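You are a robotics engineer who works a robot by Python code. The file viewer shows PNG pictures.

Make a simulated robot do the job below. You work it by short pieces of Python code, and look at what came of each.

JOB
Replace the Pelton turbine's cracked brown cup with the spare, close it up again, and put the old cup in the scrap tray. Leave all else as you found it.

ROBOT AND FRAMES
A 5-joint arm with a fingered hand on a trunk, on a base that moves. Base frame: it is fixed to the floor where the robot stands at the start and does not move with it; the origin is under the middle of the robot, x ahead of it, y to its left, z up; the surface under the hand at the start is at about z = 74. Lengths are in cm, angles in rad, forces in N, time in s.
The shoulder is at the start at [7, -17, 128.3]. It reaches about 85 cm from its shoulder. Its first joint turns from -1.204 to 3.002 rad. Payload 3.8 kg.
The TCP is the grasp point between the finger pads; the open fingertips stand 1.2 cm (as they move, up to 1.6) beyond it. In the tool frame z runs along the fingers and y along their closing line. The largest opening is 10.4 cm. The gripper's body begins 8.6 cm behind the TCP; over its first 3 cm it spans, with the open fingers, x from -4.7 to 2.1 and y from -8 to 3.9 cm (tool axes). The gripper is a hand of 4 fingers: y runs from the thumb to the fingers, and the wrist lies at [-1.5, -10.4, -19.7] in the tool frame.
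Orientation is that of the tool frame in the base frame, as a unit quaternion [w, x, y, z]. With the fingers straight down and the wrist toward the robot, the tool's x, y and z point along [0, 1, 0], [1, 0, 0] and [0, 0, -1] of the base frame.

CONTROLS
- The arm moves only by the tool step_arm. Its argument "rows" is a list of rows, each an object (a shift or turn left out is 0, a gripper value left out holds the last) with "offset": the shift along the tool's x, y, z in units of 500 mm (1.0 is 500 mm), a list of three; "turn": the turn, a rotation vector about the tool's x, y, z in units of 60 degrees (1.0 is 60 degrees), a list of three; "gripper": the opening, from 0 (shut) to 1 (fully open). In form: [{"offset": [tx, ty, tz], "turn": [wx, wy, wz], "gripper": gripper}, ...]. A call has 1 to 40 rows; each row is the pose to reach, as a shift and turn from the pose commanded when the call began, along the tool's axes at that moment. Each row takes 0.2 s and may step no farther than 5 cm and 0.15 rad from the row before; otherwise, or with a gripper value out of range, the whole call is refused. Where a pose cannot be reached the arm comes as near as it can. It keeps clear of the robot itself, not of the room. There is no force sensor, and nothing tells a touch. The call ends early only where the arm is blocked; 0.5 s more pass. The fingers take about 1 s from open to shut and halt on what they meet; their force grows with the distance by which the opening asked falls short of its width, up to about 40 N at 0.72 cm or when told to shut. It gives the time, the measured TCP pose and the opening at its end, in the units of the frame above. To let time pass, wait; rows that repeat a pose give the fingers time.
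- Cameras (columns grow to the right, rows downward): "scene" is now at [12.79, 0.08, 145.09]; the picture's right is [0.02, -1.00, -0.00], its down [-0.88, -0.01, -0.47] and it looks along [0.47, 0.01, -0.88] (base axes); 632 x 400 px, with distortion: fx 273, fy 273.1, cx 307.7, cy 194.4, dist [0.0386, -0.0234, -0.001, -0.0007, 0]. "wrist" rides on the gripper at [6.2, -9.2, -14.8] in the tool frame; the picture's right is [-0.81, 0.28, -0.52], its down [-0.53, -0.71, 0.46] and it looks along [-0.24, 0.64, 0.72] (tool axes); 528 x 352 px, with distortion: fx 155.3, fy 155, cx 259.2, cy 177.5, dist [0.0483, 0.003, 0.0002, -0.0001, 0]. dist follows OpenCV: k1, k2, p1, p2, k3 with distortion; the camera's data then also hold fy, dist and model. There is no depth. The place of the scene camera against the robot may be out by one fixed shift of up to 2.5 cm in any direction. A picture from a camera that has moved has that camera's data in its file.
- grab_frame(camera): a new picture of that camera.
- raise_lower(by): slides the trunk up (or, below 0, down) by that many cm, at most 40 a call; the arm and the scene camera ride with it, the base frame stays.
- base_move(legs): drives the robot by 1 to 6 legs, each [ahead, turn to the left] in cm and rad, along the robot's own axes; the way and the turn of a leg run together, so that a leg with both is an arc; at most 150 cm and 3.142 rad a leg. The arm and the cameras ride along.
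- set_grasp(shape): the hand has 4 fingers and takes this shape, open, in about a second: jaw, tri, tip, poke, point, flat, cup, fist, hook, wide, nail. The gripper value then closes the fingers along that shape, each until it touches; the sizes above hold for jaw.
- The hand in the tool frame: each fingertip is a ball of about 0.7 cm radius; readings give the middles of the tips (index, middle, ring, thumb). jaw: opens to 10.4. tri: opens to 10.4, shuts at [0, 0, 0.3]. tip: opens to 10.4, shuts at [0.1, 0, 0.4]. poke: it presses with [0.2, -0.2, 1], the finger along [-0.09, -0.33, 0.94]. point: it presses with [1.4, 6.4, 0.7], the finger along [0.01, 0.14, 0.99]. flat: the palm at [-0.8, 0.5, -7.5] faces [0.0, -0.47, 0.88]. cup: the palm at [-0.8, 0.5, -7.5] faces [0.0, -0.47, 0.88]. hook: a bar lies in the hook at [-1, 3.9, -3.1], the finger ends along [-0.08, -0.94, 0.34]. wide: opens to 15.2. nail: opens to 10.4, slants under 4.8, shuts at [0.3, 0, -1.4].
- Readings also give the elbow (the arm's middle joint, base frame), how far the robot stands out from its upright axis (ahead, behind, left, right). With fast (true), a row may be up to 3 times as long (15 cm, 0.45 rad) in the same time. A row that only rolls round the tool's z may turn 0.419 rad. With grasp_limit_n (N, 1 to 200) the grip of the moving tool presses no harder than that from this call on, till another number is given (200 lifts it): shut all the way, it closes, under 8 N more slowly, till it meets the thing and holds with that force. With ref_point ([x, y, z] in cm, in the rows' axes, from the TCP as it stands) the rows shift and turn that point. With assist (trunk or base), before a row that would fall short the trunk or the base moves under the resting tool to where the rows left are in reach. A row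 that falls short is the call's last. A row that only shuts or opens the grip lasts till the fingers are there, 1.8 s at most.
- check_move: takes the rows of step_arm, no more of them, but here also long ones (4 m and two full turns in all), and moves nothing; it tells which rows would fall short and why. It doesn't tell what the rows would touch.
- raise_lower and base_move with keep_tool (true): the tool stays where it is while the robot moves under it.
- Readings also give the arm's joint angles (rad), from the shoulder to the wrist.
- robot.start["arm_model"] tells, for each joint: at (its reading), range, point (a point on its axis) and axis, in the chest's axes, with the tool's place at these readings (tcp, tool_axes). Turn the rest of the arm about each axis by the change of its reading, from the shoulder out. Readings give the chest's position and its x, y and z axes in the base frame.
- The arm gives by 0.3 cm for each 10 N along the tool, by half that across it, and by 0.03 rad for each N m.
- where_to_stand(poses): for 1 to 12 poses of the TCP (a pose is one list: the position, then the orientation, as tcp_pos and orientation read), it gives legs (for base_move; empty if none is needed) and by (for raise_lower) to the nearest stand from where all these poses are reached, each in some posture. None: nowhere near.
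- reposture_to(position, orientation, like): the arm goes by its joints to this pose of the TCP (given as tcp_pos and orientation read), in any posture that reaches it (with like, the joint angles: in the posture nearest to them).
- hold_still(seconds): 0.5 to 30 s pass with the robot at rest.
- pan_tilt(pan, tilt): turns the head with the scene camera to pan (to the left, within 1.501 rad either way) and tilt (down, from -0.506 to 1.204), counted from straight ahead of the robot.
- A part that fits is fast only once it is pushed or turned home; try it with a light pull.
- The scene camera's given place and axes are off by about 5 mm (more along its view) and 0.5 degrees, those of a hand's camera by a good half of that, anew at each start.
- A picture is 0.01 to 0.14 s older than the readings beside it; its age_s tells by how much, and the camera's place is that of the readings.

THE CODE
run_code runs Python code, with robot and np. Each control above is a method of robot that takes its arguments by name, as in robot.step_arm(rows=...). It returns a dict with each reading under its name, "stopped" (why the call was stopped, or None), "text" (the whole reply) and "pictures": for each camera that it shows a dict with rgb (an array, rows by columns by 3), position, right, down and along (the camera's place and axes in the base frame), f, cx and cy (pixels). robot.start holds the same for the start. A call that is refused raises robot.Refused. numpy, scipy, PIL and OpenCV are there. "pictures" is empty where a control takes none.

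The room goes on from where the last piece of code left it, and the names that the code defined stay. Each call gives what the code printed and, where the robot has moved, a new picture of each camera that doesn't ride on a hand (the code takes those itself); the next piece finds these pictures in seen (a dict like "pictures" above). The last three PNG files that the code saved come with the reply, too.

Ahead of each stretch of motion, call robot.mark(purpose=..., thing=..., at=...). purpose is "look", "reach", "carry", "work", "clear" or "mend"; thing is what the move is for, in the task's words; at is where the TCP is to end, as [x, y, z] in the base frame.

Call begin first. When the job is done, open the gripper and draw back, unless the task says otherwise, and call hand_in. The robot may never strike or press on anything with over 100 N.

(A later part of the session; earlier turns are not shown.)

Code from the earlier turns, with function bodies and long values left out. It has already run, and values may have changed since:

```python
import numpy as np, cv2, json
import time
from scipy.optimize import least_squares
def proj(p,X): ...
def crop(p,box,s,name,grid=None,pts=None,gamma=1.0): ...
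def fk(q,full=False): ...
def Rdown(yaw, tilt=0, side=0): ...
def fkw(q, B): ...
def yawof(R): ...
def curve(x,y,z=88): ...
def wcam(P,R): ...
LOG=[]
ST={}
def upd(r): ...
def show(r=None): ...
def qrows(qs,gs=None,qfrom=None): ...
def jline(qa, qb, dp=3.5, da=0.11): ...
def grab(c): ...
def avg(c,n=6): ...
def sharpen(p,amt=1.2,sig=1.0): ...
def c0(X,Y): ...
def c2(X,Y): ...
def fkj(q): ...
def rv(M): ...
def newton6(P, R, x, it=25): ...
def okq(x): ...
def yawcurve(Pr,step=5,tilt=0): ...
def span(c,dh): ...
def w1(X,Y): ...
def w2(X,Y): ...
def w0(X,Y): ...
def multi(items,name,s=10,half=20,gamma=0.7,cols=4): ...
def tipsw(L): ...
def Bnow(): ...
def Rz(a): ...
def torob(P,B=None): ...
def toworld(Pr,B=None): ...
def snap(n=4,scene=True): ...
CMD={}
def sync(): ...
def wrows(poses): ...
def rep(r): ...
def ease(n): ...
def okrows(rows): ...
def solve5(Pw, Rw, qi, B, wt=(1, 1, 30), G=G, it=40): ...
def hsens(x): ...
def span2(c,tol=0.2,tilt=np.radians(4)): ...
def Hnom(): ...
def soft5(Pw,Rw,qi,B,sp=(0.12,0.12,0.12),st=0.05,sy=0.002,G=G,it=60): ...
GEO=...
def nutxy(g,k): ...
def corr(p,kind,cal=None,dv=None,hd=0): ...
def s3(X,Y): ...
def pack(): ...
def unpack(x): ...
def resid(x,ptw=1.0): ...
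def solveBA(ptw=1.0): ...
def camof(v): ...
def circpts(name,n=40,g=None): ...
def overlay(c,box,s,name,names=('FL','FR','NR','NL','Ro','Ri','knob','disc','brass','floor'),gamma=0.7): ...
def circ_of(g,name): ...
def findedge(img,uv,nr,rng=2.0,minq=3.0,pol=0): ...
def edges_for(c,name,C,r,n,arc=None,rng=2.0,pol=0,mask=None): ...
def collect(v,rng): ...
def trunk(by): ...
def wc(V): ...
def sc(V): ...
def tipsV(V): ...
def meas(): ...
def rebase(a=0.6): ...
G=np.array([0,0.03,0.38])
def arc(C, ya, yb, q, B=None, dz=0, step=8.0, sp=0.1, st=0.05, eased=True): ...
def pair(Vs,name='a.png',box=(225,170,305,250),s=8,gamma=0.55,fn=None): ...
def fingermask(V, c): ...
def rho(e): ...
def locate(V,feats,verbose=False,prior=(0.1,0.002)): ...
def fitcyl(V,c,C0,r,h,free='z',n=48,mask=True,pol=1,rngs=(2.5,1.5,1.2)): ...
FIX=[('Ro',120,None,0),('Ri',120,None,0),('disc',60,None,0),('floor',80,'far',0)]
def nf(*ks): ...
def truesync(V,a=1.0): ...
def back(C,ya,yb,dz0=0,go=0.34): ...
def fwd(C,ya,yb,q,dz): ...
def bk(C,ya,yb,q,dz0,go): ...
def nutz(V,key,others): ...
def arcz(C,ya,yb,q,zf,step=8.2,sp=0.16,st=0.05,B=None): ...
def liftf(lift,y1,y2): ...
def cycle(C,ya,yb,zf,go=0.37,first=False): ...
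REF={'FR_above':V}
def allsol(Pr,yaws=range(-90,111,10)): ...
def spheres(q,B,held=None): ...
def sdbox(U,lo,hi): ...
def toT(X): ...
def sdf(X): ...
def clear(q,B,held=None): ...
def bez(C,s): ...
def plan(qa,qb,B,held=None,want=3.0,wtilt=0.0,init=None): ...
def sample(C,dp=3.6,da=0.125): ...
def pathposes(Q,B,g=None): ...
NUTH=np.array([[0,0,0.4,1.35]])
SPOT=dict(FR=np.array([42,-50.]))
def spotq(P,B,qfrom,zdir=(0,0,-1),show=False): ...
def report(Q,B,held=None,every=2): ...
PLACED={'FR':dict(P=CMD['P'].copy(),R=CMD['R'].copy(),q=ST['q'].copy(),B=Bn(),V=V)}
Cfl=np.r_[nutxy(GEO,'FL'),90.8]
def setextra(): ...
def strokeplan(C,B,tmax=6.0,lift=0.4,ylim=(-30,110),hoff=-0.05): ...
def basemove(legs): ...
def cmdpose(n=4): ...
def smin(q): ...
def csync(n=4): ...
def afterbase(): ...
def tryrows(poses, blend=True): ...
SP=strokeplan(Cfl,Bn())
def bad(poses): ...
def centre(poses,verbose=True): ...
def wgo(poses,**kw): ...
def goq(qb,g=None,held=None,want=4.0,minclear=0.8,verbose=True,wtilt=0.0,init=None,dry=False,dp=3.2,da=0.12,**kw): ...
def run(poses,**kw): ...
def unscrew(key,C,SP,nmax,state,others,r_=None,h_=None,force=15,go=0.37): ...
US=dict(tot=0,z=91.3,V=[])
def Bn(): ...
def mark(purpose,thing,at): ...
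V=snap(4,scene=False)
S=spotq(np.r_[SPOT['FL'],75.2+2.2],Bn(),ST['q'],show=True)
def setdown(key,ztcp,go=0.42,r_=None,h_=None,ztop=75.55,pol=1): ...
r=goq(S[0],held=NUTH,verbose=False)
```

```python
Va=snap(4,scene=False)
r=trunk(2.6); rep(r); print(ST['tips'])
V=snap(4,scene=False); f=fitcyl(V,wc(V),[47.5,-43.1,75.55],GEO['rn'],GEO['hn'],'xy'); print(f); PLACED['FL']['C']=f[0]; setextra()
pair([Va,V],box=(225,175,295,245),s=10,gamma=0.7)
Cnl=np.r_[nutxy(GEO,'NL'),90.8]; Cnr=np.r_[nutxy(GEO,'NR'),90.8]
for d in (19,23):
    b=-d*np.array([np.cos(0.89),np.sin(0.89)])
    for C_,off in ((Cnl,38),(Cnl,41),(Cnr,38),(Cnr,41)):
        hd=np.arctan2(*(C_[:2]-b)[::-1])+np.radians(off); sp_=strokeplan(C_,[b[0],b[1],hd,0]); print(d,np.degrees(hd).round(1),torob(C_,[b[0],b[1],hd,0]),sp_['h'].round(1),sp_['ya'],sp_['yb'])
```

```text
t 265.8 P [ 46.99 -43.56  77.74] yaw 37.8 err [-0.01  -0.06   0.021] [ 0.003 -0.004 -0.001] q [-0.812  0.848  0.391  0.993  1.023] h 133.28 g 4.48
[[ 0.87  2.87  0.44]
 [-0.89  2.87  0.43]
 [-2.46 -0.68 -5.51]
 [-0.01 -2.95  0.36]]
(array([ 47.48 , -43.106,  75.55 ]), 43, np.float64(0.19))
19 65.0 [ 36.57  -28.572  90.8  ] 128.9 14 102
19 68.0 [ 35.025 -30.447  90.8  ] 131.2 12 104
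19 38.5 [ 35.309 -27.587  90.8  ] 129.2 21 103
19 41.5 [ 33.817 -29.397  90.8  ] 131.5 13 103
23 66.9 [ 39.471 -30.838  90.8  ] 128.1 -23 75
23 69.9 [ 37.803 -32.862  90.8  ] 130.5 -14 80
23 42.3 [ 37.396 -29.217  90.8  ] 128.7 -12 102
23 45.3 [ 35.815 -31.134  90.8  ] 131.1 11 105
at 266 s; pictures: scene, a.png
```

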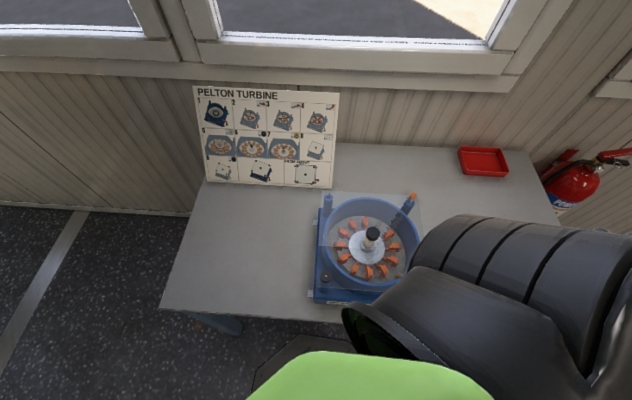

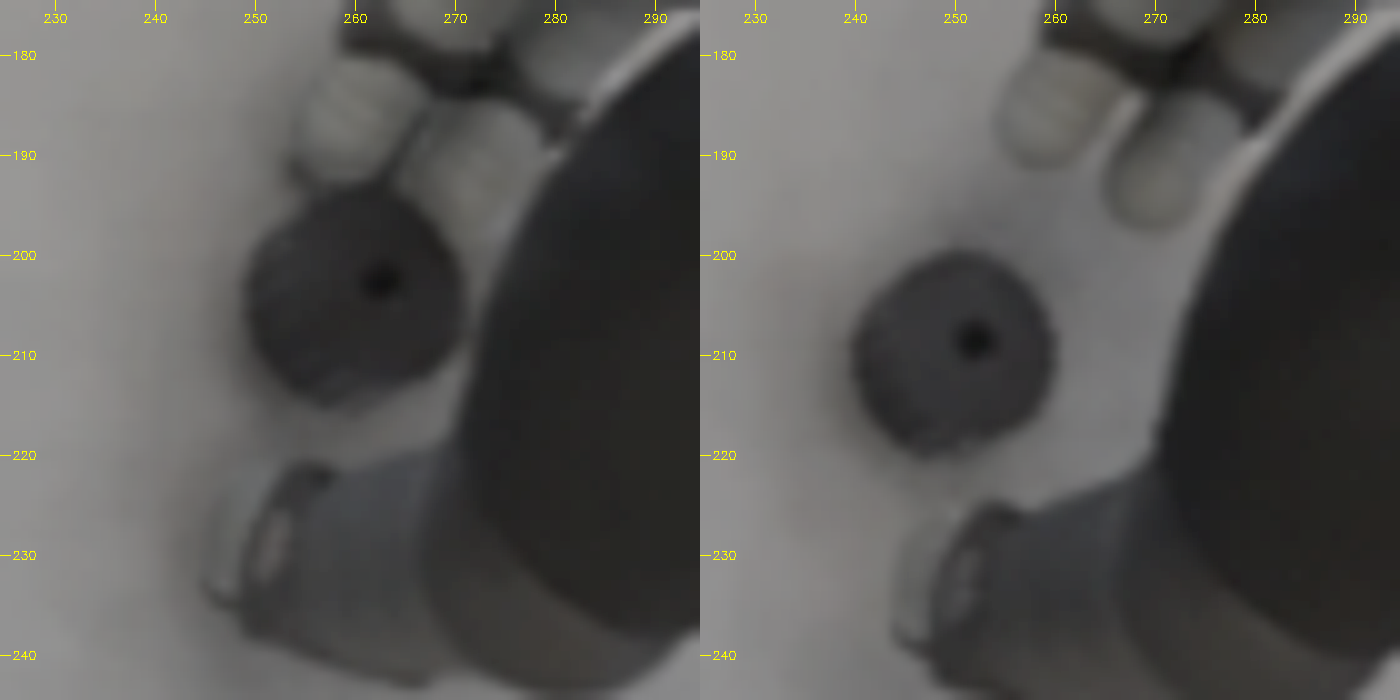

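```python
def legpose(B,d,t):
    ch=d*(np.sinc(t/2/np.pi)); a=B[2]+t/2
    return np.array([B[0]+ch*np.cos(a),B[1]+ch*np.sin(a),B[2]+t,B[3]])
def arcleg(C,Pr=(37.4,-29.3),B=None):
    B=Bn() if B is None else B
    s=least_squares(lambda x:torob(np.r_[C[:2],0],legpose(B,*x))[:2]-Pr,[0,0]); return [float(k) for k in s.x],legpose(B,*s.x)
def sweep(leg,held=None):
    B=Bn(); return min(clear(ST['q'],legpose(B,leg[0]*s,leg[1]*s),held).min() for s in np.linspace(0,1,12))
leg,Be=arcleg(Cnl); print(leg,Be,np.degrees(Be[2]),sweep(leg))
mark('reach','near left thumb nut of the cover',Cnl+[0,0,0.38])
if sweep(leg)>0.7:
    basemove([leg]); print(Bn(),torob(Cnl,Bn()))
    SP=strokeplan(Cnl,Bn(),hoff=0.2); print({k:v for k,v in SP.items() if k!='zf'},Hnom())
    r=goq(SP['qa'],g=0.42,dry=True)
```

```text
[-22.058623563168844, 0.34089598053137654] [-10.702 -19.186   1.231 133.35 ] 70.52669899915186 0.9469276772741809
base [-10.62  -18.94    1.233 133.57 ] 70.63370078266442
[-10.636 -18.999   1.233 133.55 ] [ 37.147 -29.37   90.8  ]
{'h': np.float64(129.2547011656492), 'ya': 26, 'yb': 82, 'qa': array([-0.905,  1.875,  2.182, -0.298,  1.539]), 'qb': array([-0.987,  2.191,  1.959,  0.303,  0.908]), 'yh': 40, 'qh': array([-0.904,  1.899,  2.129, -0.137,  1.338])} 133.6
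0 [ 49.1 -43.7  78.4] tilt 1 yaw 58 [-0.82  0.87  0.41  0.98  1.02] clear 2.1 (2)
3 [ 52.4 -41.4  80.7] tilt 2 yaw 62 [-0.84  0.95  0.46  0.97  1.05] clear 4.5 (2)
6 [ 56.2 -37.   83.5] tilt 3 yaw 67 [-0.87  1.06  0.54  0.94  1.08] clear 8.2 (2)
9 [ 59.4 -30.4  86.4] tilt 4 yaw 73 [-0.88  1.18  0.65  0.9   1.12] clear 11.0 (2)
12 [ 61.2 -22.3  89.1] tilt 5 yaw 79 [-0.88  1.31  0.79  0.84  1.17] clear 6.7 (3)
15 [ 61.1 -13.4  91.7] tilt 6 yaw 84 [-0.86  1.44  0.95  0.74  1.23] clear 4.1 (0)
18 [58.6 -4.6 94. ] tilt 7 yaw 89 [-0.84  1.56  1.15  0.61  1.29] clear 4.0 (2)
21 [53.5  2.8 95.7] tilt 7 yaw 93 [-0.82  1.67  1.38  0.43  1.36] clear 4.4 (2)
24 [46.3  7.3 96.3] tilt 6 yaw 96 [-0.82  1.76  1.64  0.22  1.42] clear 4.4 (1)
27 [39.1  8.5 96.1] tilt 3 yaw 97 [-0.84  1.82  1.88 -0.    1.48] clear 4.9 (2)
30 [33.2  7.6 95.7] tilt 2 yaw 97 [-0.88  1.86  2.06 -0.18  1.52] clear 4.1 (2)
33 [29.5  6.2 95.6] tilt 3 yaw 97 [-0.91  1.88  2.18 -0.3   1.54] clear 3.2 (1)
centre [-0.07 -0.04  0.   -0.04 -0.07 -0.07 -0.04  0.06  0.11  0.06  0.    0.   -0.02  0.02  0.08  0.08  0.08  0.02 -0.02 -0.02 -0.08 -0.04  0.04 -0.02 -0.09 -0.09
 -0.02  0.06  0.06  0.04  0.04  0.04  0.06  0.08] width [8 8 8 8 8 8 8 8 7 8 8 8 8 7 7 7 7 7 6 6 7 6 5 6 6 5 5 4 4 5 4 5 4 4]
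NOT RUN 2.067304284744453
at 268 s; pictures: scene
```

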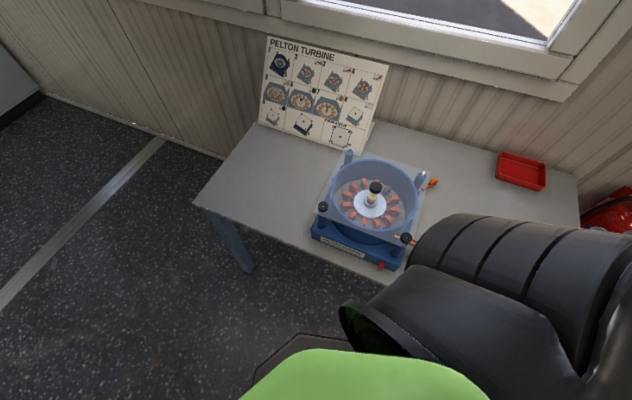

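```python
B=Bn(); cv=yawcurve(torob(Cnl+[0,0,0.38],B))
for y,x in cv:
    if -25<=y<=115 and y%10==0: print(y,x,hsens(x)[[0,1,3,4]].round(1))
def soft_z(C,yaw,q,B,sz=0.2,st=0.045,zb=0.0):
    Rw=Rdown(B[2]+np.radians(yaw)); q,P,R,e=soft5(np.array(C)+[0,0,zb],Rw,q,B,sp=(0.04,0.04,sz),st=st,G=G)
    return dict(P=P-[e[0],e[1],0],R=R,q=q,e=e+[0,0,zb],tilt=np.degrees(np.linalg.norm(rv(R@Rw.T))),yaw=yaw)
for h in (128.7,128.85,129.0):
    q=dict(cv)[40][:5]; out=[]
    for sg in (-1,1):
        q=dict(cv)[40][:5]; o=[]
        for y in range(40,-21 if sg<0 else 111,5*sg):
            a=soft_z(Cnl,y,q,[B[0],B[1],B[2],h],sz=0.25); q=a['q']
            if y%10==0: o.append('%d:%.2f/%.1f'%(y,a['e'][2],a['tilt']))
        out+=o[::-1] if sg<0 else o
    print(h,' '.join(out))
```

```text
-20 [ -1.193   2.413   2.381  -1.124   2.721 129.533] [  0.8   0.5 -37.6  61.9]
-10 [ -1.002   2.157   2.424  -0.979   2.3   126.635] [ 0.1 -0.5  0.5 32.5]
0 [ -0.925   1.99    2.39   -0.819   1.991 126.699] [-0.3 -0.8  8.7 18.9]
10 [ -0.897   1.897   2.329  -0.647   1.759 127.552] [-0.5 -0.8  9.5 10.4]
20 [ -0.891   1.862   2.261  -0.473   1.586 128.381] [-0.7 -0.8  7.1  5.6]
30 [ -0.896   1.868   2.193  -0.302   1.451 128.898] [-0.7 -0.7  3.6  2.8]
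40 [ -0.904   1.899   2.129  -0.137   1.338 129.055] [-0.8 -0.6 -0.1  0.8]
50 [ -0.913   1.947   2.069   0.021   1.237 128.893] [-0.8 -0.6 -3.9 -1. ]
60 [ -0.923   2.005   2.013   0.17    1.141 128.48 ] [-0.9 -0.6 -7.5 -3. ]
70 [ -0.935   2.07    1.96    0.311   1.047 127.905] [ -1.   -0.6 -11.   -5.3]
80 [ -0.95    2.14    1.911   0.441   0.951 127.276] [ -1.1  -0.6 -14.3  -7.8]
90 [ -0.97    2.214   1.864   0.558   0.85  126.729] [ -1.1  -0.6 -17.4 -10.4]
100 [ -0.999   2.291   1.818   0.661   0.742 126.436] [ -1.2  -0.7 -20.2 -12.7]
110 [ -1.04    2.37    1.772   0.745   0.626 126.603] [ -1.3  -0.8 -22.5 -14.4]
128.7 -20:-0.01/0.7 -10:0.04/3.2 0:0.11/5.0 10:0.17/4.1 20:0.09/1.3 30:-0.12/1.2 40:-0.37/0.5 40:-0.37/0.5 50:-0.13/1.2 60:0.07/0.9 70:0.17/3.1 80:0.21/4.8 90:0.20/5.7 100:0.16/5.6 110:0.11/4.6
128.85 -20:-0.00/0.5 -10:0.04/3.5 0:0.12/5.3 10:0.19/4.7 20:0.14/2.0 30:-0.04/0.4 40:-0.23/0.3 40:-0.23/0.3 50:-0.05/0.4 60:0.13/1.6 70:0.22/3.7 80:0.24/5.3 90:0.22/6.1 100:0.18/6.1 110:0.12/5.0
129.0 -20:-0.00/0.4 -10:0.05/3.7 0:0.12/5.7 10:0.21/5.3 20:0.20/2.7 30:0.04/0.3 40:-0.08/0.1 40:-0.08/0.1 50:0.05/0.4 60:0.20/2.3 70:0.27/4.4 80:0.27/5.9 90:0.24/6.6 100:0.19/6.5 110:0.13/5.3
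at 268 s; pictures: none, as the robot has not moved
```

```python
class Stroke:
    def __init__(s,C,B,tmax=6.3,ylim=(-24,104),hoff=-0.2,h=None,zmax=0.3):
        s.C=np.array(C,float); cv=[(y,x) for y,x in yawcurve(torob(s.C+[0,0,G[2]],B)) if okq(x)]
        hump=[(x[5],y,x) for (y0,x0),(y,x),(y2,x2) in zip(cv,cv[1:],cv[2:]) if x[5]>=x0[5] and x[5]>=x2[5]]
        if hump: hh,yh,xh=max(hump,key=lambda k:-abs(k[1]-35))
        else:
            k=int(np.argmin([np.linalg.norm(hsens(x)[3:5]) for y,x in cv])); yh,xh=cv[k]; hh=xh[5]
        s.h=hh+hoff if h is None else h; s.hump=hh; s.yh=yh; s.B=np.array([B[0],B[1],B[2],s.h]); T={}
        for sg in (-1,1):
            q=xh[:5]; y=yh
            while ylim[0]<=y<=ylim[1]:
                a=soft_z(s.C,y,q,s.B,sz=0.25)
                if a['tilt']>tmax or not okq(a['q']) or abs(a['e'][2])>zmax+(0.2 if abs(y-yh)<8 else 0): break
                T[y]=a; q=a['q']; y+=2*sg
        s.ys=np.array(sorted(T)); s.T=[T[y] for y in s.ys]; s.ya,s.yb=s.ys[0],s.ys[-1]
    def q(s,y): return np.array([np.interp(y,s.ys,[a['q'][i] for a in s.T]) for i in range(5)])
    def pose(s,y,dz=0.0,k=0.65,dxy=(0,0)):
        P,R=fkw(s.q(y),s.B); e=P+R@G-s.C; return P-[e[0]-dxy[0],e[1]-dxy[1],(1-k)*e[2]-dz],R
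    def path(s,y1,y2,g,dz1=0.0,dz2=0.0,step=8.0,dxy=(0,0),zs=None):
        n=max(1,int(np.ceil(abs(y2-y1)*1.13/step))); u=np.linspace(0,1,n+1)[1:]; u=0.75*u+0.25*(3*u**2-2*u**3)
        zs=zs or (lambda k:k)
        return [s.pose(y1+(y2-y1)*k,dz1+(dz2-dz1)*zs(k),dxy=dxy)+(g,) for k in u]
    def __repr__(s): return 'h %.2f hump %.2f at %d, yaw %d..%d '%(s.h,s.hump,s.yh,s.ya,s.yb)+' '.join('%d:%.2f/%.1f'%(a['yaw'],a['e'][2],a['tilt']) for a in s.T[::6])
SK=Stroke(Cnl,Bn()); print(SK)
r=goq(SK.q(SK.ya),g=0.42)
if r and not r['short']:
    V=snap(4); c=locate(V,FIX+nf('NL','NR'),True); print(fitcyl(V,c,circ_of(GEO,'NL')[0],GEO['rn'],GEO['hn'],'xy'),nutxy(GEO,'NL'))
    crop(c,(0,0,528,352),3,'a.png',20,pts=proj(c,circpts('NL',14)[1]),gamma=0.7)
```

```text
h 128.85 hump 129.05 at 40, yaw -12..102 -12:0.03/2.8 0:0.12/5.3 12:0.20/4.3 24:0.08/0.9 36:-0.17/0.9 48:-0.09/0.6 60:0.13/1.6 72:0.23/4.1 84:0.24/5.8 96:0.20/6.2
0 [ 49.1 -43.7  78.3] tilt 0 yaw 58 [-0.82  0.87  0.41  0.97  1.03] clear 2.0 (2)
3 [ 52.3 -41.3  80.5] tilt 1 yaw 60 [-0.86  0.96  0.5   0.93  1.1 ] clear 4.3 (2)
6 [ 56.  -36.9  82.9] tilt 2 yaw 62 [-0.91  1.07  0.62  0.84  1.19] clear 7.6 (0)
9 [ 59.4 -30.4  85.1] tilt 3 yaw 64 [-0.95  1.21  0.77  0.7   1.29] clear 9.7 (0)
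12 [ 61.8 -22.4  87. ] tilt 5 yaw 64 [-0.96  1.36  0.94  0.52  1.41] clear 7.4 (3)
15 [ 62.6 -13.5  89.1] tilt 6 yaw 64 [-0.96  1.5   1.13  0.29  1.54] clear 5.0 (6)
18 [61.4 -4.6 91.7] tilt 8 yaw 62 [-0.95  1.66  1.34  0.03  1.69] clear 4.4 (2)
21 [57.5  3.4 94.4] tilt 11 yaw 60 [-0.94  1.81  1.57 -0.26  1.86] clear 3.9 (2)
24 [50.8  8.6 96.4] tilt 11 yaw 59 [-0.96  1.97  1.82 -0.54  2.04] clear 4.0 (2)
27 [43.  10.2 96.8] tilt 9 yaw 58 [-0.99  2.11  2.04 -0.75  2.21] clear 5.5 (2)
30 [36.4  9.2 96.5] tilt 5 yaw 58 [-1.04  2.22  2.21 -0.88  2.35] clear 5.3 (2)
33 [31.5  7.4 96.1] tilt 2 yaw 59 [-1.09  2.29  2.32 -0.96  2.45] clear 3.5 (2)
35 [29.4  6.3 95.9] tilt 3 yaw 59 [-1.11  2.32  2.37 -0.99  2.49] clear 3.5 (0)
centre [-0.07 -0.04  0.   -0.04 -0.07 -0.07 -0.04  0.06  0.11  0.07  0.02 -0.02 -0.06 -0.04  0.    0.02  0.06  0.02 -0.04 -0.06 -0.09 -0.08 -0.04 -0.08 -0.15 -0.19
 -0.17 -0.15 -0.15 -0.15 -0.15 -0.15 -0.15 -0.15 -0.15 -0.15] width [8 8 8 8 8 8 8 8 7 8 7 7 6 6 6 6 5 5 4 5 5 4 5 6 7 6 7 7 7 7 7 7 7 7 7 7]
!! None ["out of reach, approached as far as the arm can: row 19 (row 19: the arm can't take that pose from this posture; short by 1.1 cm and 0.0 rad)"]
t 271.8 P [61.6  -5.42 91.41] yaw 62.1 err [ 0.139  0.237 -0.175] [-0.008 -0.001 -0.001] q [-0.962  1.651  1.312  0.054  1.686] h 133.48 g 4.48
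at 272 s; pictures: scene
```

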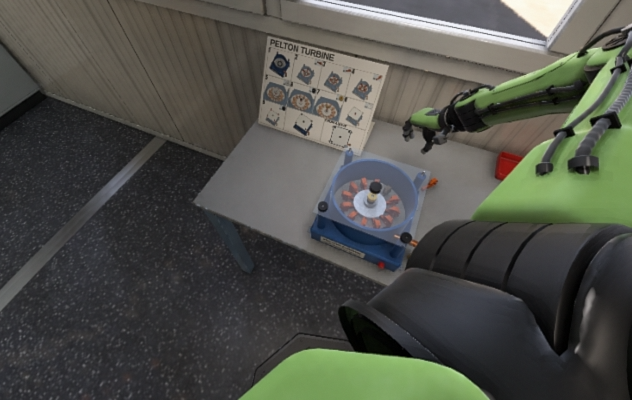

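```python
def wide(q):
    return np.linalg.norm(hsens(np.r_[q,0])[3:6])/np.linalg.norm(hsens(np.r_[q,0])[:3])
def sample(C,dp=4.2,da=0.135):
    s=np.linspace(0,1,161); Q=bez(C,s); F=[fk(q) for q in Q]
    f=np.array([np.clip(0.36+wide(q)/28,0,1) for q in Q]); f=np.minimum(f,np.convolve(np.r_[[f[0]]*12,f,[f[-1]]*12],np.ones(25)/25,'valid'))
    d=np.r_[0,np.cumsum([max(np.linalg.norm(F[i+1][0]-F[i][0])/(dp*f[i]),np.linalg.norm(rv(F[i+1][1]@F[i][1].T))/da,np.abs(Q[i+1]-Q[i]).max()/0.2) for i in range(160)])]
    tot=d[-1]; n=max(2,int(np.ceil(tot+min(3,tot))))
    ramp=min(3,n/2); v=np.minimum(1,np.minimum(np.arange(n)+0.7,n-np.arange(n)-0.3)/ramp); u=np.cumsum(v)/v.sum()
    while tot*np.max(np.diff(np.r_[0,u]))>1.03:
        n+=1; v=np.minimum(1,np.minimum(np.arange(n)+0.7,n-np.arange(n)-0.3)/ramp); u=np.cumsum(v)/v.sum()
    return bez(C,np.interp(u*tot,d,s))
def goq(qb,g=None,held=None,want=4.0,minclear=0.8,verbose=True,wtilt=0.0,init=None,dry=False,dp=4.2,da=0.135,retry=2,**kw):
    for k in range(retry+1):
        B=Bn(); C=plan(ST['q'],qb,B,held,want,wtilt,init); Q=sample(C,dp,da)
        if verbose and k==0: report(Q,B,held,4)
        mc=min(clear(q,B,held).min() for q in Q)
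        if mc<minclear or dry: print('NOT RUN',mc,len(Q)); return None
        if k and np.ndim(g): g=g[-1]
        allp=pathposes(Q,B,g); cut=len(allp) if len(allp)<=40 else len(allp)//2
        poses=centre(allp[:cut],verbose=False)
        if poses is None: return None
        if cut==len(allp):
            # end exactly on the wanted pose where the arm accepts it
            m=min(4,len(poses)); alt=poses[:-m]+[(p[0]+(a[0]-p[0])*(i+1)/m,)+tuple(p[1:]) for i,(p,a) in enumerate(zip(poses[-m:],allp[-m:]))]
            if np.linalg.norm(poses[-1][0]-allp[-1][0])<0.16 and okrows(wrows(alt))[0]: poses=alt
        r=wgo(poses,**kw); rep(r)
        if r['stopped']: return r
        if not r['short'] and cut==len(allp): return r
    return r
r=goq(SK.q(SK.ya),g=0.42)
if r and not r['short']:
    V=snap(4); c=locate(V,FIX+nf('NL','NR'),True); print(fitcyl(V,c,circ_of(GEO,'NL')[0],GEO['rn'],GEO['hn'],'xy'),nutxy(GEO,'NL'))
    crop(c,(0,0,528,352),3,'a.png',20,pts=proj(c,circpts('NL',14)[1]),gamma=0.7)
```

```text
0 [61.6 -5.  91.7] tilt 9 yaw 62 [-0.96  1.66  1.32  0.04  1.69] clear 4.6 (2)
4 [59.3  1.3 93.9] tilt 10 yaw 60 [-0.94  1.77  1.49 -0.17  1.82] clear 4.4 (2)
8 [50.1  8.3 96.4] tilt 9 yaw 57 [-0.92  1.91  1.84 -0.54  2.04] clear 4.2 (0)
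12 [35.2  8.8 97.3] tilt 4 yaw 56 [-1.01  2.16  2.26 -0.9   2.35] clear 5.4 (2)
15 [29.3  6.3 95.9] tilt 3 yaw 59 [-1.11  2.32  2.37 -0.99  2.49] clear 3.5 (0)
t 275.3 P [29.16  6.13 95.98] yaw 58.4 err [-0.187 -0.151  0.071] [ 0.003 -0.002 -0.004] q [-1.115  2.332  2.381 -1.005  2.501] h 133.48 g 4.48
n 87 mad 0.09 dv [-0.102 -0.097 -0.016  0.001  0.    -0.   ] TCP [29.06   6.023 95.963]
(array([29.413,  6.311, 91.244]), 38, np.float64(0.33)) [29.39   6.307]
at 275 s; pictures: scene, a.png
```

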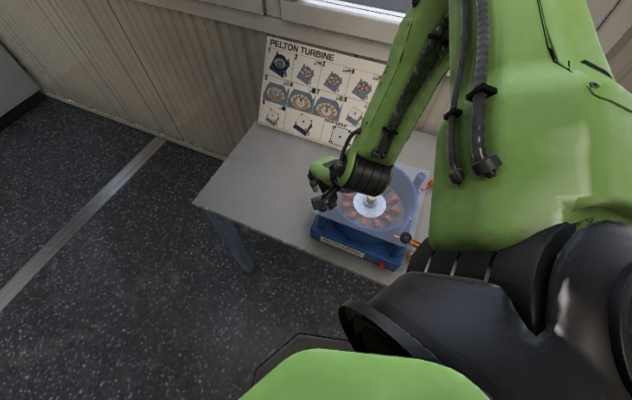

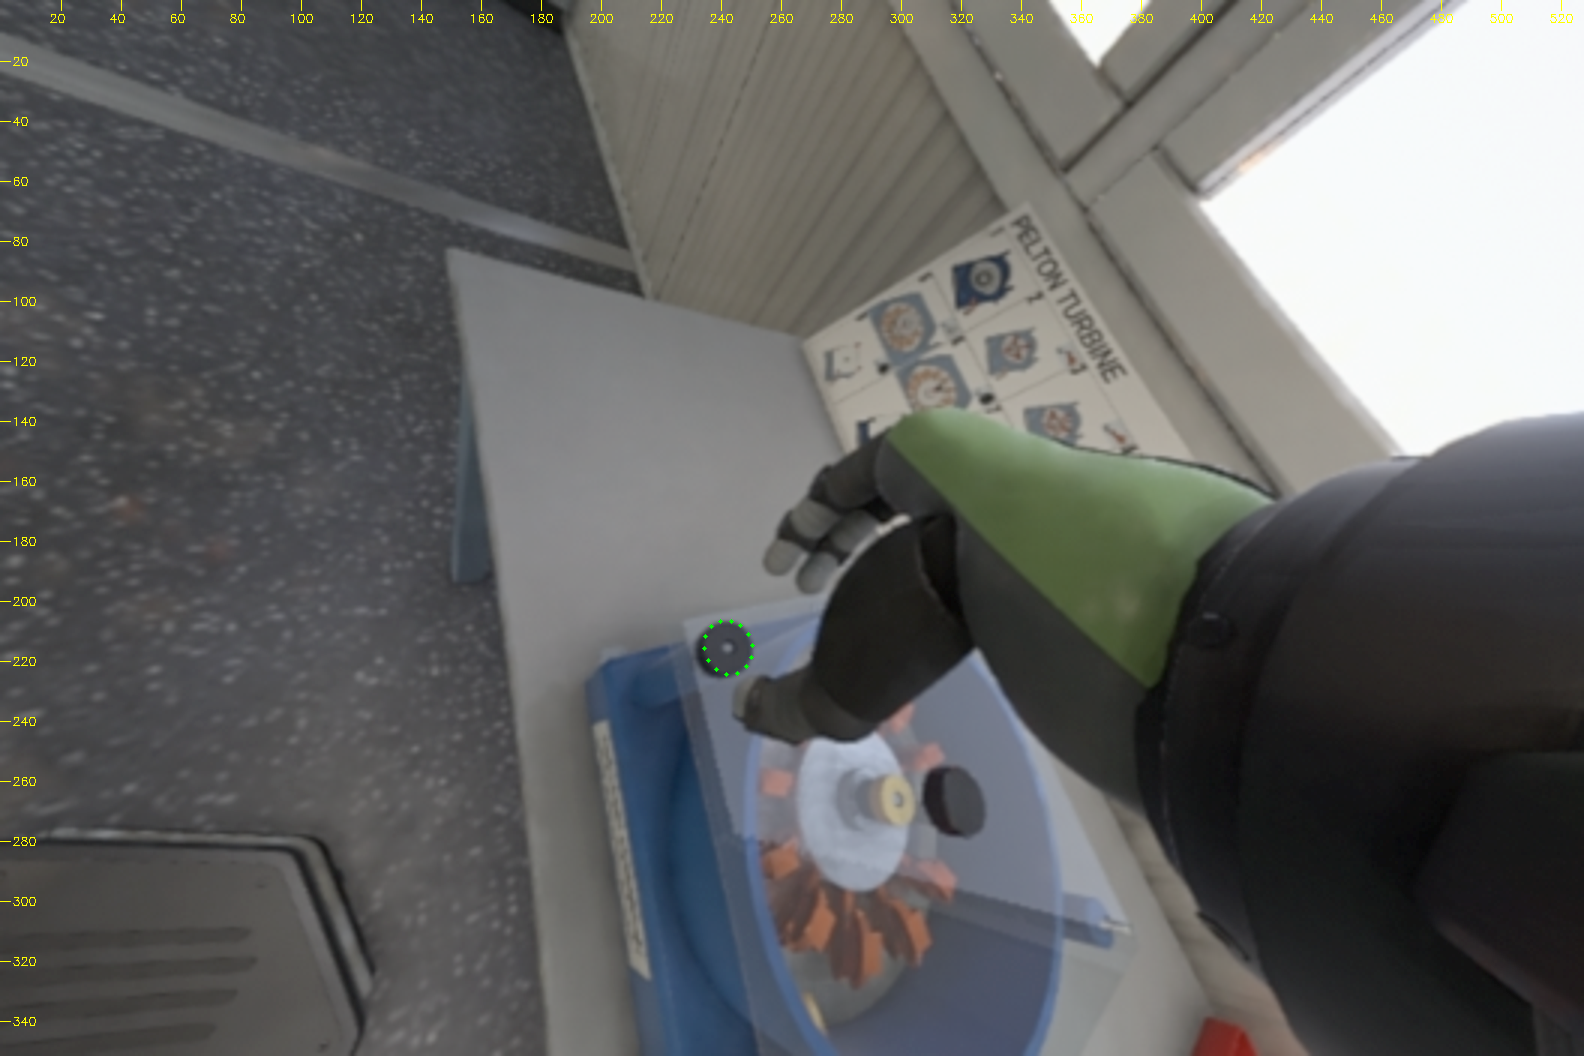

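```python
def margins(poses):
    dzs=np.array([-0.45,-0.3,-0.15,0,0.15,0.3,0.45]); n=len(poses); OK=np.ones((len(dzs),n),bool)
    for i,dz in enumerate(dzs):
        for k in bad([(p[0]+[0,0,dz],p[1]) for p in poses]): OK[i,k-1]=False
    lo=np.array([dzs[OK[:,k]].min()-0.07 if OK[:,k].any() else np.nan for k in range(n)]); hi=np.array([dzs[OK[:,k]].max()+0.07 if OK[:,k].any() else np.nan for k in range(n)])
    return lo,hi
def tune(SK,dxy):
    # per-yaw height offsets that keep 0.22 cm of margin on both sides
    ps=[SK.pose(SK.ya,dxy=dxy)+(0,)]+SK.path(SK.ya,SK.yb,0,dxy=dxy); ys=[np.degrees(yawof(p[1])-SK.B[2]) for p in ps]; ys=(np.array(ys)+90)%360-90
    ynow=(np.degrees(yawof(CMD['R'])-SK.B[2])+90)%360-90
    if abs(ynow-SK.yb)<abs(ynow-SK.ya): ps=ps[::-1]; lo,hi=margins(ps); lo,hi=lo[::-1],hi[::-1]
    else: lo,hi=margins(ps)
    off=np.where(hi-lo<0.5,(hi+lo)/2,np.clip(0,lo+0.25,hi-0.25)); off=np.nan_to_num(off); off=np.convolve(np.r_[off[0],off,off[-1]],[.25,.5,.25],'valid')
    print('lo',lo.round(2),'\nhi',hi.round(2),'\noff',off.round(2)); SK.off=(ys,off); SK.dxy=dxy
def spath(SK,y1,y2,g,dz1=0,dz2=0,zs=None,step=8.0):
    ps=SK.path(y1,y2,g,dz1,dz2,dxy=SK.dxy,zs=zs,step=step)
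    return [(p[0]+[0,0,np.interp((np.degrees(yawof(p[1])-SK.B[2])+90)%360-90,*SK.off)],p[1],p[2]) for p in ps]
def spose(SK,y,g=None,dz=0):
    p=spath(SK,y,y,0,dz,dz)[0]; return p if g is None and False else ((p[0],p[1]) if g is None else (p[0],p[1],g))
def ycmd(SK): return (np.degrees(yawof(CMD['R'])-SK.B[2])+90)%360-90
def unscrew(SK,nmax,state,others,r_=None,h_=None,force=15,go=0.38,total=1080,pol=1,f1=20):
    for k in range(nmax):
        first=state['tot']==0; span=SK.yb-SK.ya; lift=0.4 if state['tot']+span>=total-10 else 0.0
        poses=[spose(SK,SK.ya)] if first else [(CMD['P'],CMD['R'],go)]+spath(SK,ycmd(SK),SK.ya,go,state.get('lift',0),0,zs=lambda u:min(1,u*3))
        poses+=[spose(SK,SK.ya,0.0)]+spath(SK,SK.ya,SK.yb,0.0,0,lift,zs=lambda u:np.clip((u-0.72)/0.28,0,1)); state['lift']=lift
        r=run(poses,grasp_limit_n=f1 if first else force)
        if r is None: return 'refused'
        LOG[-1]['loaded']=True
        if r['short']: return 'short'
        state['tot']+=span
        V=snap(3,scene=False); state['V'].append(V)
        try:
            c=locate(V,state.get('fix',FIX)+nf(*others)); z=fitcyl(V,c,np.r_[SK.C[:2],state['z']],r_ or GEO['rn'],h_ or GEO['hn'],'z',pol=pol)
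        except Exception as ex: print(ex); z=(np.r_[SK.C[:2],state['z']],0,0)
        jump=z[0][2]-state['z']; state['z']=z[0][2]
        print('%4d t%.0f err'%(state['tot'],ST['t']),r['e'].round(2),'eyaw %.3f'%r['er'][2],'nut z %.2f n%d'%(z[0][2],z[1]),'g',ST['g'],'tips',ST['tips'][[0,1,3],:2].ravel(),'h',ST['chest'][2])
        if state['tot']>=total: return 'check'
    return 'more'
def hnow(): return 0.5*(Hnom()+ST['chest'][2])
r=trunk(SK.h-hnow()); csync(); rep(r)
V=snap(3,scene=False); c=locate(V,FIX+nf('NL'),True); err=V['Pt']-CMD['P']; print(err,Bn())
tune(SK,-0.7*err[:2])
```

```text
t 276.4 P [29.29  6.15 91.23] yaw 58.5 err [-0.057 -0.131  0.006] [-0.001 -0.003 -0.002] q [-1.117  2.332  2.375 -1.     2.501] h 128.97 g 4.48
n 59 mad 0.12 dv [ 0.025 -0.04  -0.017  0.001  0.    -0.001] TCP [29.317  6.111 91.215]
[ 0.1   -0.054 -0.063] [-10.672 -19.072   1.233 128.85 ]
lo [-0.52 -0.52 -0.37 -0.22 -0.07 -0.07 -0.22 -0.22 -0.22 -0.22 -0.22 -0.22 -0.07 -0.22 -0.22 -0.22 -0.22 -0.22] 
hi [0.52 0.52 0.52 0.52 0.52 0.52 0.52 0.52 0.37 0.52 0.52 0.52 0.52 0.52 0.52 0.52 0.52 0.52] 
off [0.   0.   0.01 0.06 0.14 0.14 0.07 0.03 0.03 0.03 0.03 0.07 0.11 0.07 0.03 0.03 0.03 0.03]
at 276 s; pictures: scene
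```

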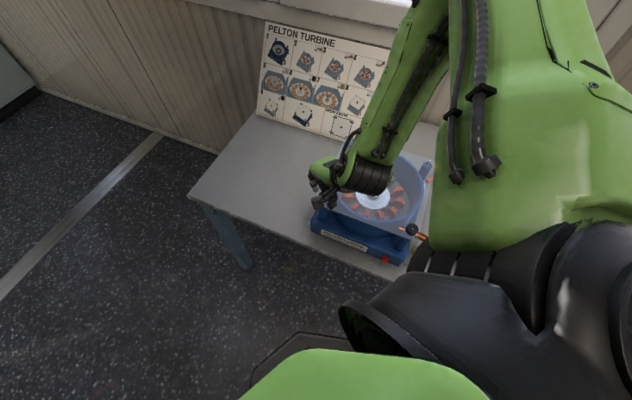

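```python
SK.dxy=np.array([-0.03,0.03])
mark('work','near left thumb nut: unscrew',Cnl+[0,0,0.38])
US=dict(tot=0,z=91.28,V=[]); t0=time.time()
print(unscrew(SK,5,US,('NR',)),time.time()-t0)
if US['V']: pair(US['V'][-4:],box=(240,190,276,226),s=10)
```

```text
114 t282 err [ 0.17 -0.01 -0.04] eyaw -0.000 nut z 91.22 n13 g 1.45 tips [ 0.97  1.41 -0.9   1.47 -0.11 -1.7 ] h 128.72
 228 t291 err [ 0.2  -0.02 -0.06] eyaw 0.004 nut z 91.25 n13 g 1.78 tips [ 0.88  1.62 -1.    1.51 -0.11 -1.7 ] h 128.88
 342 t301 err [ 0.17 -0.06 -0.06] eyaw 0.002 nut z 91.36 n10 g 1.56 tips [ 0.86  1.48 -1.    1.51 -0.23 -1.69] h 128.85
 456 t311 err [ 0.17  0.01 -0.05] eyaw 0.001 nut z 91.34 n13 g 1.8 tips [ 0.87  1.62 -0.86  1.5  -0.23 -1.69] h 128.89
 570 t320 err [ 0.17  0.01 -0.07] eyaw 0.004 nut z 91.41 n8 g 1.83 tips [ 1.04  1.42 -0.86  1.5   0.18 -1.66] h 128.8
more 97.44778037071228
at 320 s; pictures: scene, a.png
```

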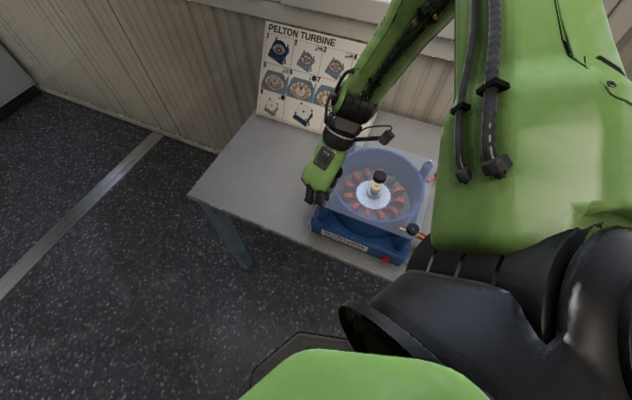

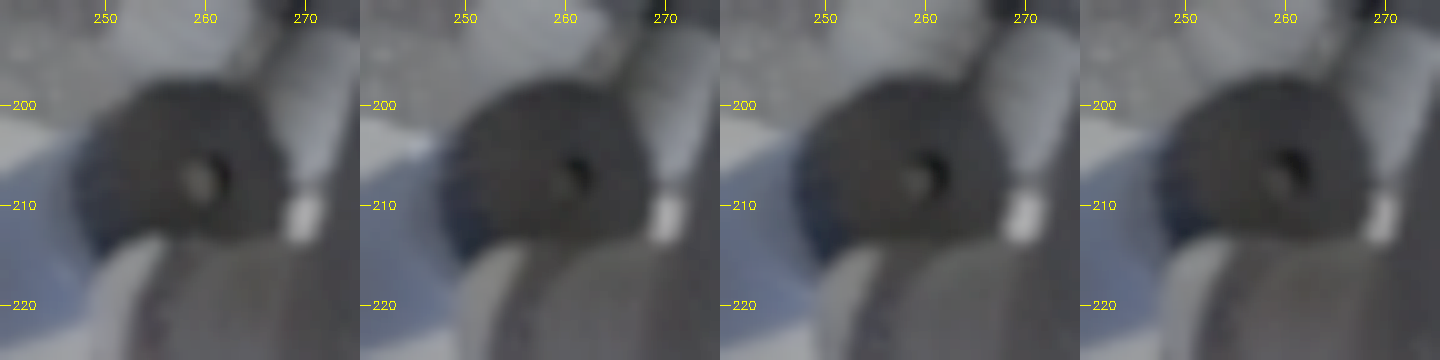

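```python
print(unscrew(SK,5,US,('NR',)))
pair(US['V'][-4:],box=(240,190,276,226),s=10)
```

```text
684 t330 err [ 0.13 -0.02 -0.02] eyaw 0.003 nut z 91.43 n8 g 1.66 tips [ 0.93  1.52 -0.86  1.5   0.04 -1.72] h 128.85
 798 t340 err [ 0.2   0.   -0.07] eyaw 0.004 nut z 91.47 n8 g 1.89 tips [ 0.91  1.58 -0.9   1.6  -0.15 -1.6 ] h 128.89
 912 t350 err [ 0.11 -0.17 -0.12] eyaw -0.003 nut z 91.44 n9 g 1.83 tips [ 0.92  1.42 -0.96  1.54 -0.21 -1.73] h 128.94
1026 t359 err [-0.   -0.02  0.14] eyaw 0.003 nut z 91.48 n10 g 1.63 tips [ 0.98  1.38 -0.76  1.46  0.01 -1.81] h 128.91
1140 t369 err [-0.07 -0.01  0.01] eyaw -0.002 nut z 91.80 n9 g 1.6 tips [ 0.93  1.55 -0.81  1.36  0.01 -1.81] h 128.89
check
at 369 s; pictures: scene, a.png
```

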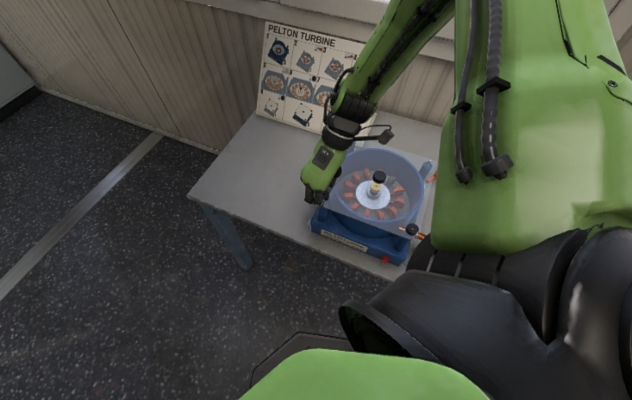

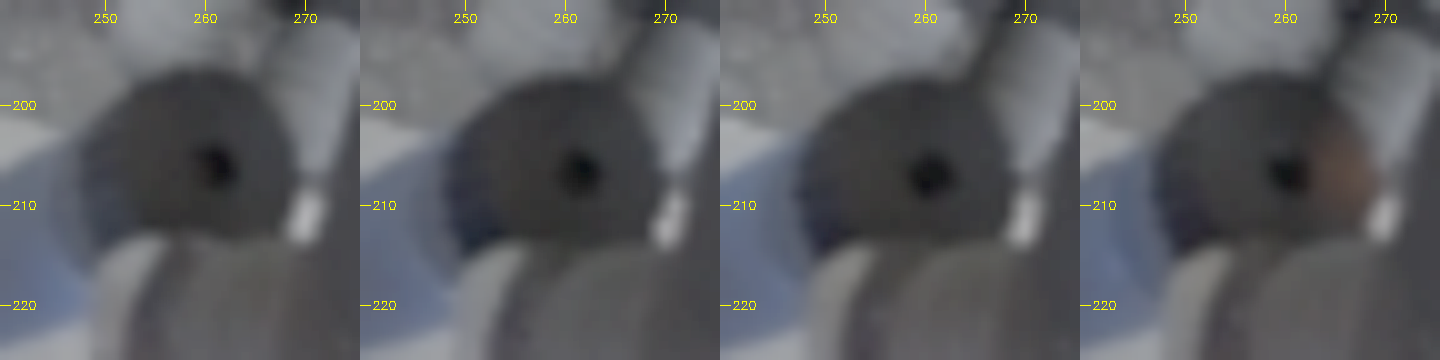

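```python
mark('carry','near left thumb nut, to the table',np.r_[SPOT['NL'],75.3])
r=trunk(3.1); rep(r)
V=snap(4,scene=False); REF['NL_above']=V; crop(wc(V),(215,180,295,250),10,'b.png',10,gamma=0.6)
STAND=dict(NL=Bn()); 
leg,Be=arcleg(Cnr,(37.2,-29.3)); print(leg,Be,np.degrees(Be[2]),sweep(leg,NUTH),ST['g'],r['e'])
if sweep(leg,NUTH)>1 and abs(r['e'][2])<0.3:
    basemove([leg]); print(torob(Cnr,Bn())); STAND['NR']=Bn()
    S=spotq(np.r_[SPOT['NL'],75.25+2.2],Bn(),ST['q'],show=True)
    r=goq(S[0],held=NUTH,dry=True)
```

```text
t 369.8 P [29.37  6.35 94.67] yaw 172.4 err [ 0.019  0.022 -0.15 ] [ 0.001  0.003 -0.003] q [-1.042  2.349  1.861  0.513  0.714] h 131.92 g 1.73
[-5.751506069152919, -0.35911220143566924] [-13.5   -24.047   0.874 131.95 ] 50.05808726874871 1.6369170023762023 1.73 [ 0.019  0.022 -0.15 ]
base [-13.58 -24.15   0.87 131.93] 49.86356963325699
[ 37.442 -29.201  90.8  ]
  sol [-0.913  1.088  1.642 -0.097  1.118] yaw(robot) -2
  sol [-0.546  0.726  1.842 -1.407  1.91 ] yaw(robot) -89
0 [ 33.3 -14.4  95. ] tilt 6 yaw 150 [-1.03  2.33  1.85  0.52  0.72] clear 1.9 (14)
4 [ 39.4 -16.4  96.1] tilt 6 yaw 127 [-0.92  2.01  1.72  0.59  0.86] clear 4.6 (14)
8 [ 44.8 -22.2  92.1] tilt 10 yaw 98 [-0.88  1.68  1.61  0.45  0.98] clear 4.6 (0)
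12 [ 45.1 -30.3  84.8] tilt 7 yaw 71 [-0.88  1.39  1.58  0.18  1.06] clear 4.3 (3)
16 [ 38.3 -35.9  77.9] tilt 1 yaw 49 [-0.91  1.11  1.63 -0.08  1.11] clear 2.1 (14)
17 [ 37.5 -36.   77.5] tilt 0 yaw 48 [-0.91  1.09  1.64 -0.1   1.12] clear 1.7 (14)
NOT RUN 1.650000000002089 18
at 371 s; pictures: scene, b.png
```

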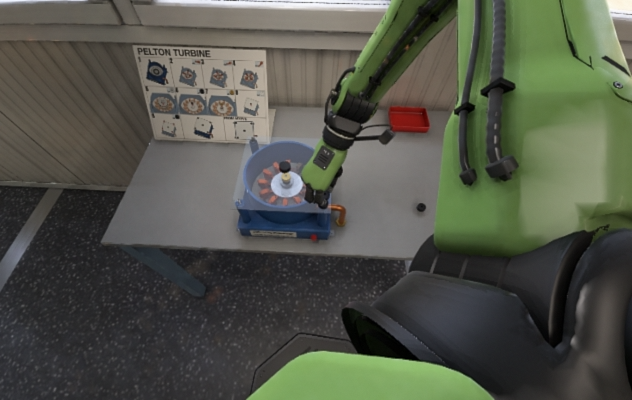

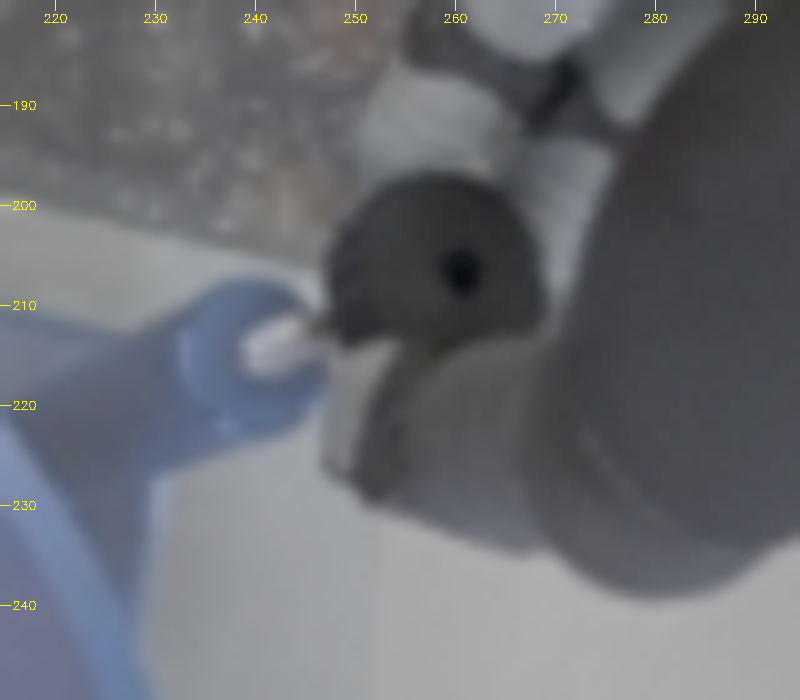

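```python
r=goq(S[0],held=NUTH,verbose=False)
if r and not r['short']: setdown('NL',75.33)
```

```text
t 376.1 P [ 37.52 -36.01  77.36] yaw 47.8 err [ 0.02 -0.01 -0.09] [-0.004  0.006  0.002] q [-0.922  1.101  1.648 -0.099  1.129] h 131.72 g 1.61
t 377.1 P [ 37.51 -36.04  75.31] yaw 47.8 err [ 0.01  -0.04  -0.059] [ 0.002 -0.001  0.002] q [-0.915  1.087  1.642 -0.098  1.117] h 130.04 g 1.61
t 379.1 P [ 37.62 -36.09  75.16] yaw 47.8 err [ 0.12  -0.09  -0.209] [-0.004  0.001  0.002] q [-0.916  1.093  1.644 -0.098  1.122] h 129.72 g 4.33
(array([ 37.541, -36.018,  75.55 ]), 30, np.float64(0.53))
at 379 s; pictures: scene, a.png
```

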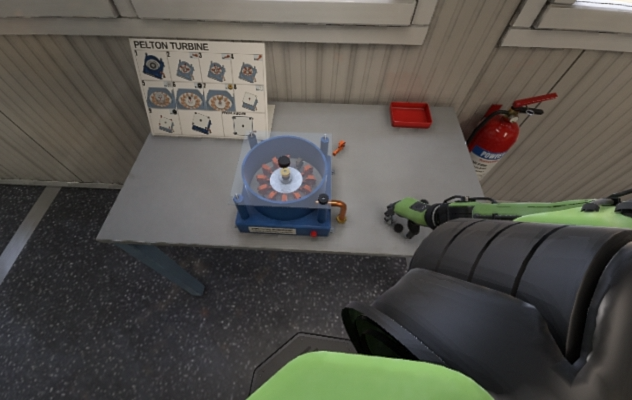

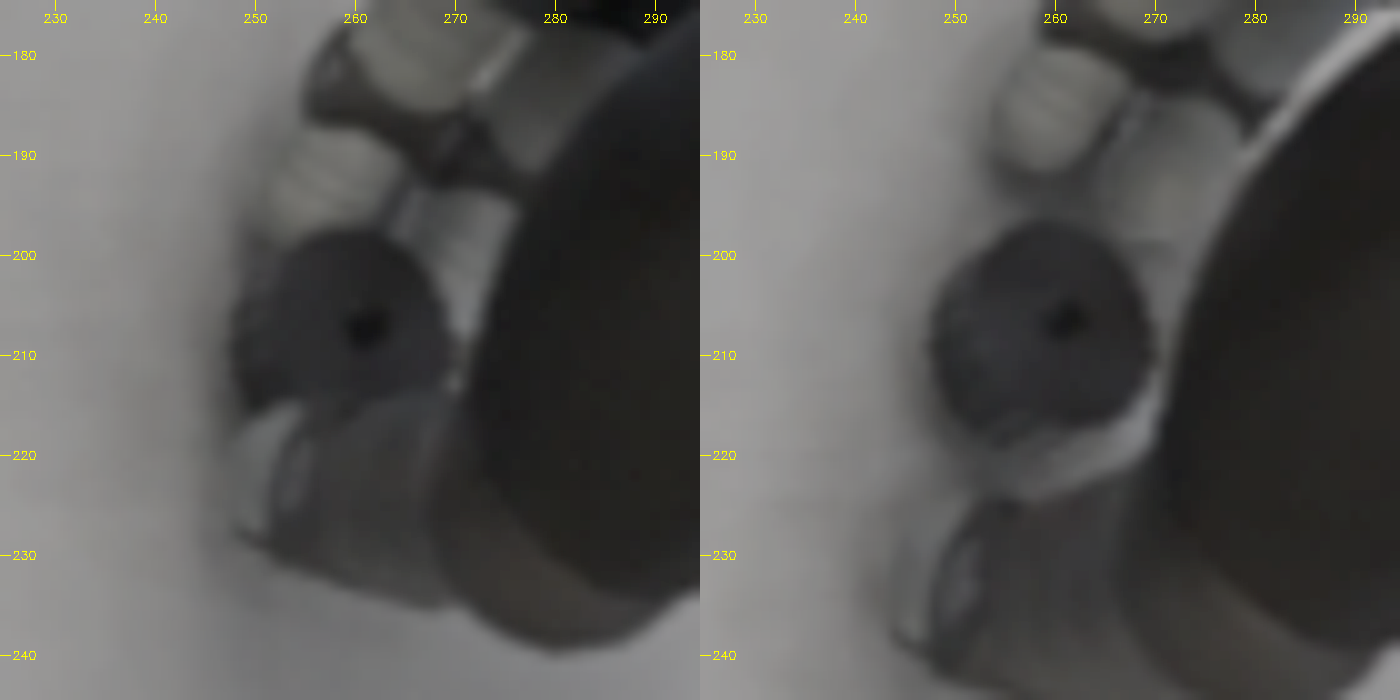

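```python
r=trunk(2.5); csync(); rep(r)
SK=Stroke(Cnr,Bn()); print(SK,Hnom())
mark('reach','near right thumb nut of the cover',Cnr+[0,0,0.38])
r=goq(SK.q(SK.ya),g=0.42)
if r and not r['short']:
    V=snap(4); c=locate(V,FIX+nf('NR'),True); print(fitcyl(V,c,circ_of(GEO,'NR')[0],GEO['rn'],GEO['hn'],'xy'),nutxy(GEO,'NR'),CMD['P'])
    if np.linalg.norm((V['Pt']+V['Rt']@G)[:2]-Cnr[:2])<0.6:
        r=trunk(SK.h-hnow()); csync(); rep(r)
        V=snap(3,scene=False); c=locate(V,FIX+nf('NR'),True); err=V['Pt']-CMD['P']; print(err,Bn())
        tune(SK,-0.4*err[:2]); crop(c,(0,0,528,352),3,'a.png',20,pts=proj(c,circpts('NR',14)[1]),gamma=0.7)
```

```text
t 380.1 P [ 37.6  -36.03  77.71] yaw 47.9 err [ 0.1   -0.03  -0.159] [-0.004  0.006  0.004] q [-0.922  1.1    1.648 -0.098  1.129] h 132.06 g 4.33
h 128.51 hump 128.71 at 40, yaw -14..88 -14:0.02/1.6 -2:0.09/4.7 10:0.17/4.5 22:0.11/1.5 34:-0.13/0.9 46:-0.13/0.7 58:0.11/1.3 70:0.22/3.9 82:0.25/5.7 132.39999999999998
0 [ 38.2 -36.2  78.4] tilt 1 yaw 47 [-0.93  1.13  1.66 -0.13  1.17] clear 1.9 (2)
4 [ 43.5 -29.5  86.4] tilt 8 yaw 36 [-0.96  1.51  1.93 -0.6   1.63] clear 4.3 (0)
8 [ 39.9 -19.5  94.4] tilt 7 yaw 35 [-0.97  1.89  2.25 -0.94  2.05] clear 4.0 (0)
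12 [ 32.8 -14.3  95. ] tilt 2 yaw 36 [-1.12  2.35  2.39 -1.03  2.55] clear 2.7 (0)
t 383.2 P [ 32.86 -14.35  95.04] yaw 36.1 err [ 0.033 -0.006  0.005] [-0.001  0.001  0.005] q [-1.115  2.344  2.389 -1.033  2.543] h 132.43 g 4.33
n 259 mad 0.13 dv [0.157 0.01  0.011 0.    0.001 0.001] TCP [ 33.034 -14.36   95.064]
(array([ 32.849, -14.352,  91.244]), 36, np.float64(0.23)) [ 32.847 -14.336] [ 32.827 -14.344  95.035]
t 384.3 P [ 32.74 -14.35  91.15] yaw 36.0 err [-0.087 -0.006  0.018] [-0.003 -0.     0.002] q [-1.121  2.351  2.388 -1.035  2.552] h 128.54 g 4.33
n 227 mad 0.13 dv [ 0.077  0.002 -0.039 -0.     0.001  0.003] TCP [ 32.833 -14.377  91.124]
[ 0.002  0.041 -0.036] [-13.582 -24.162   0.871 128.45 ]
lo [-0.52 -0.52 -0.52 -0.37 -0.22 -0.37 -0.37 -0.52 -0.52 -0.52 -0.37 -0.37 -0.37 -0.52 -0.37 -0.37] 
hi [0.52 0.52 0.52 0.37 0.52 0.37 0.37 0.22 0.22 0.22 0.37 0.37 0.37 0.37 0.37 0.37] 
off [ 0.    0.    0.    0.01  0.02  0.01 -0.01 -0.02 -0.03 -0.02 -0.01  0.    0.    0.    0.    0.  ]
at 384 s; pictures: scene, a.png
```

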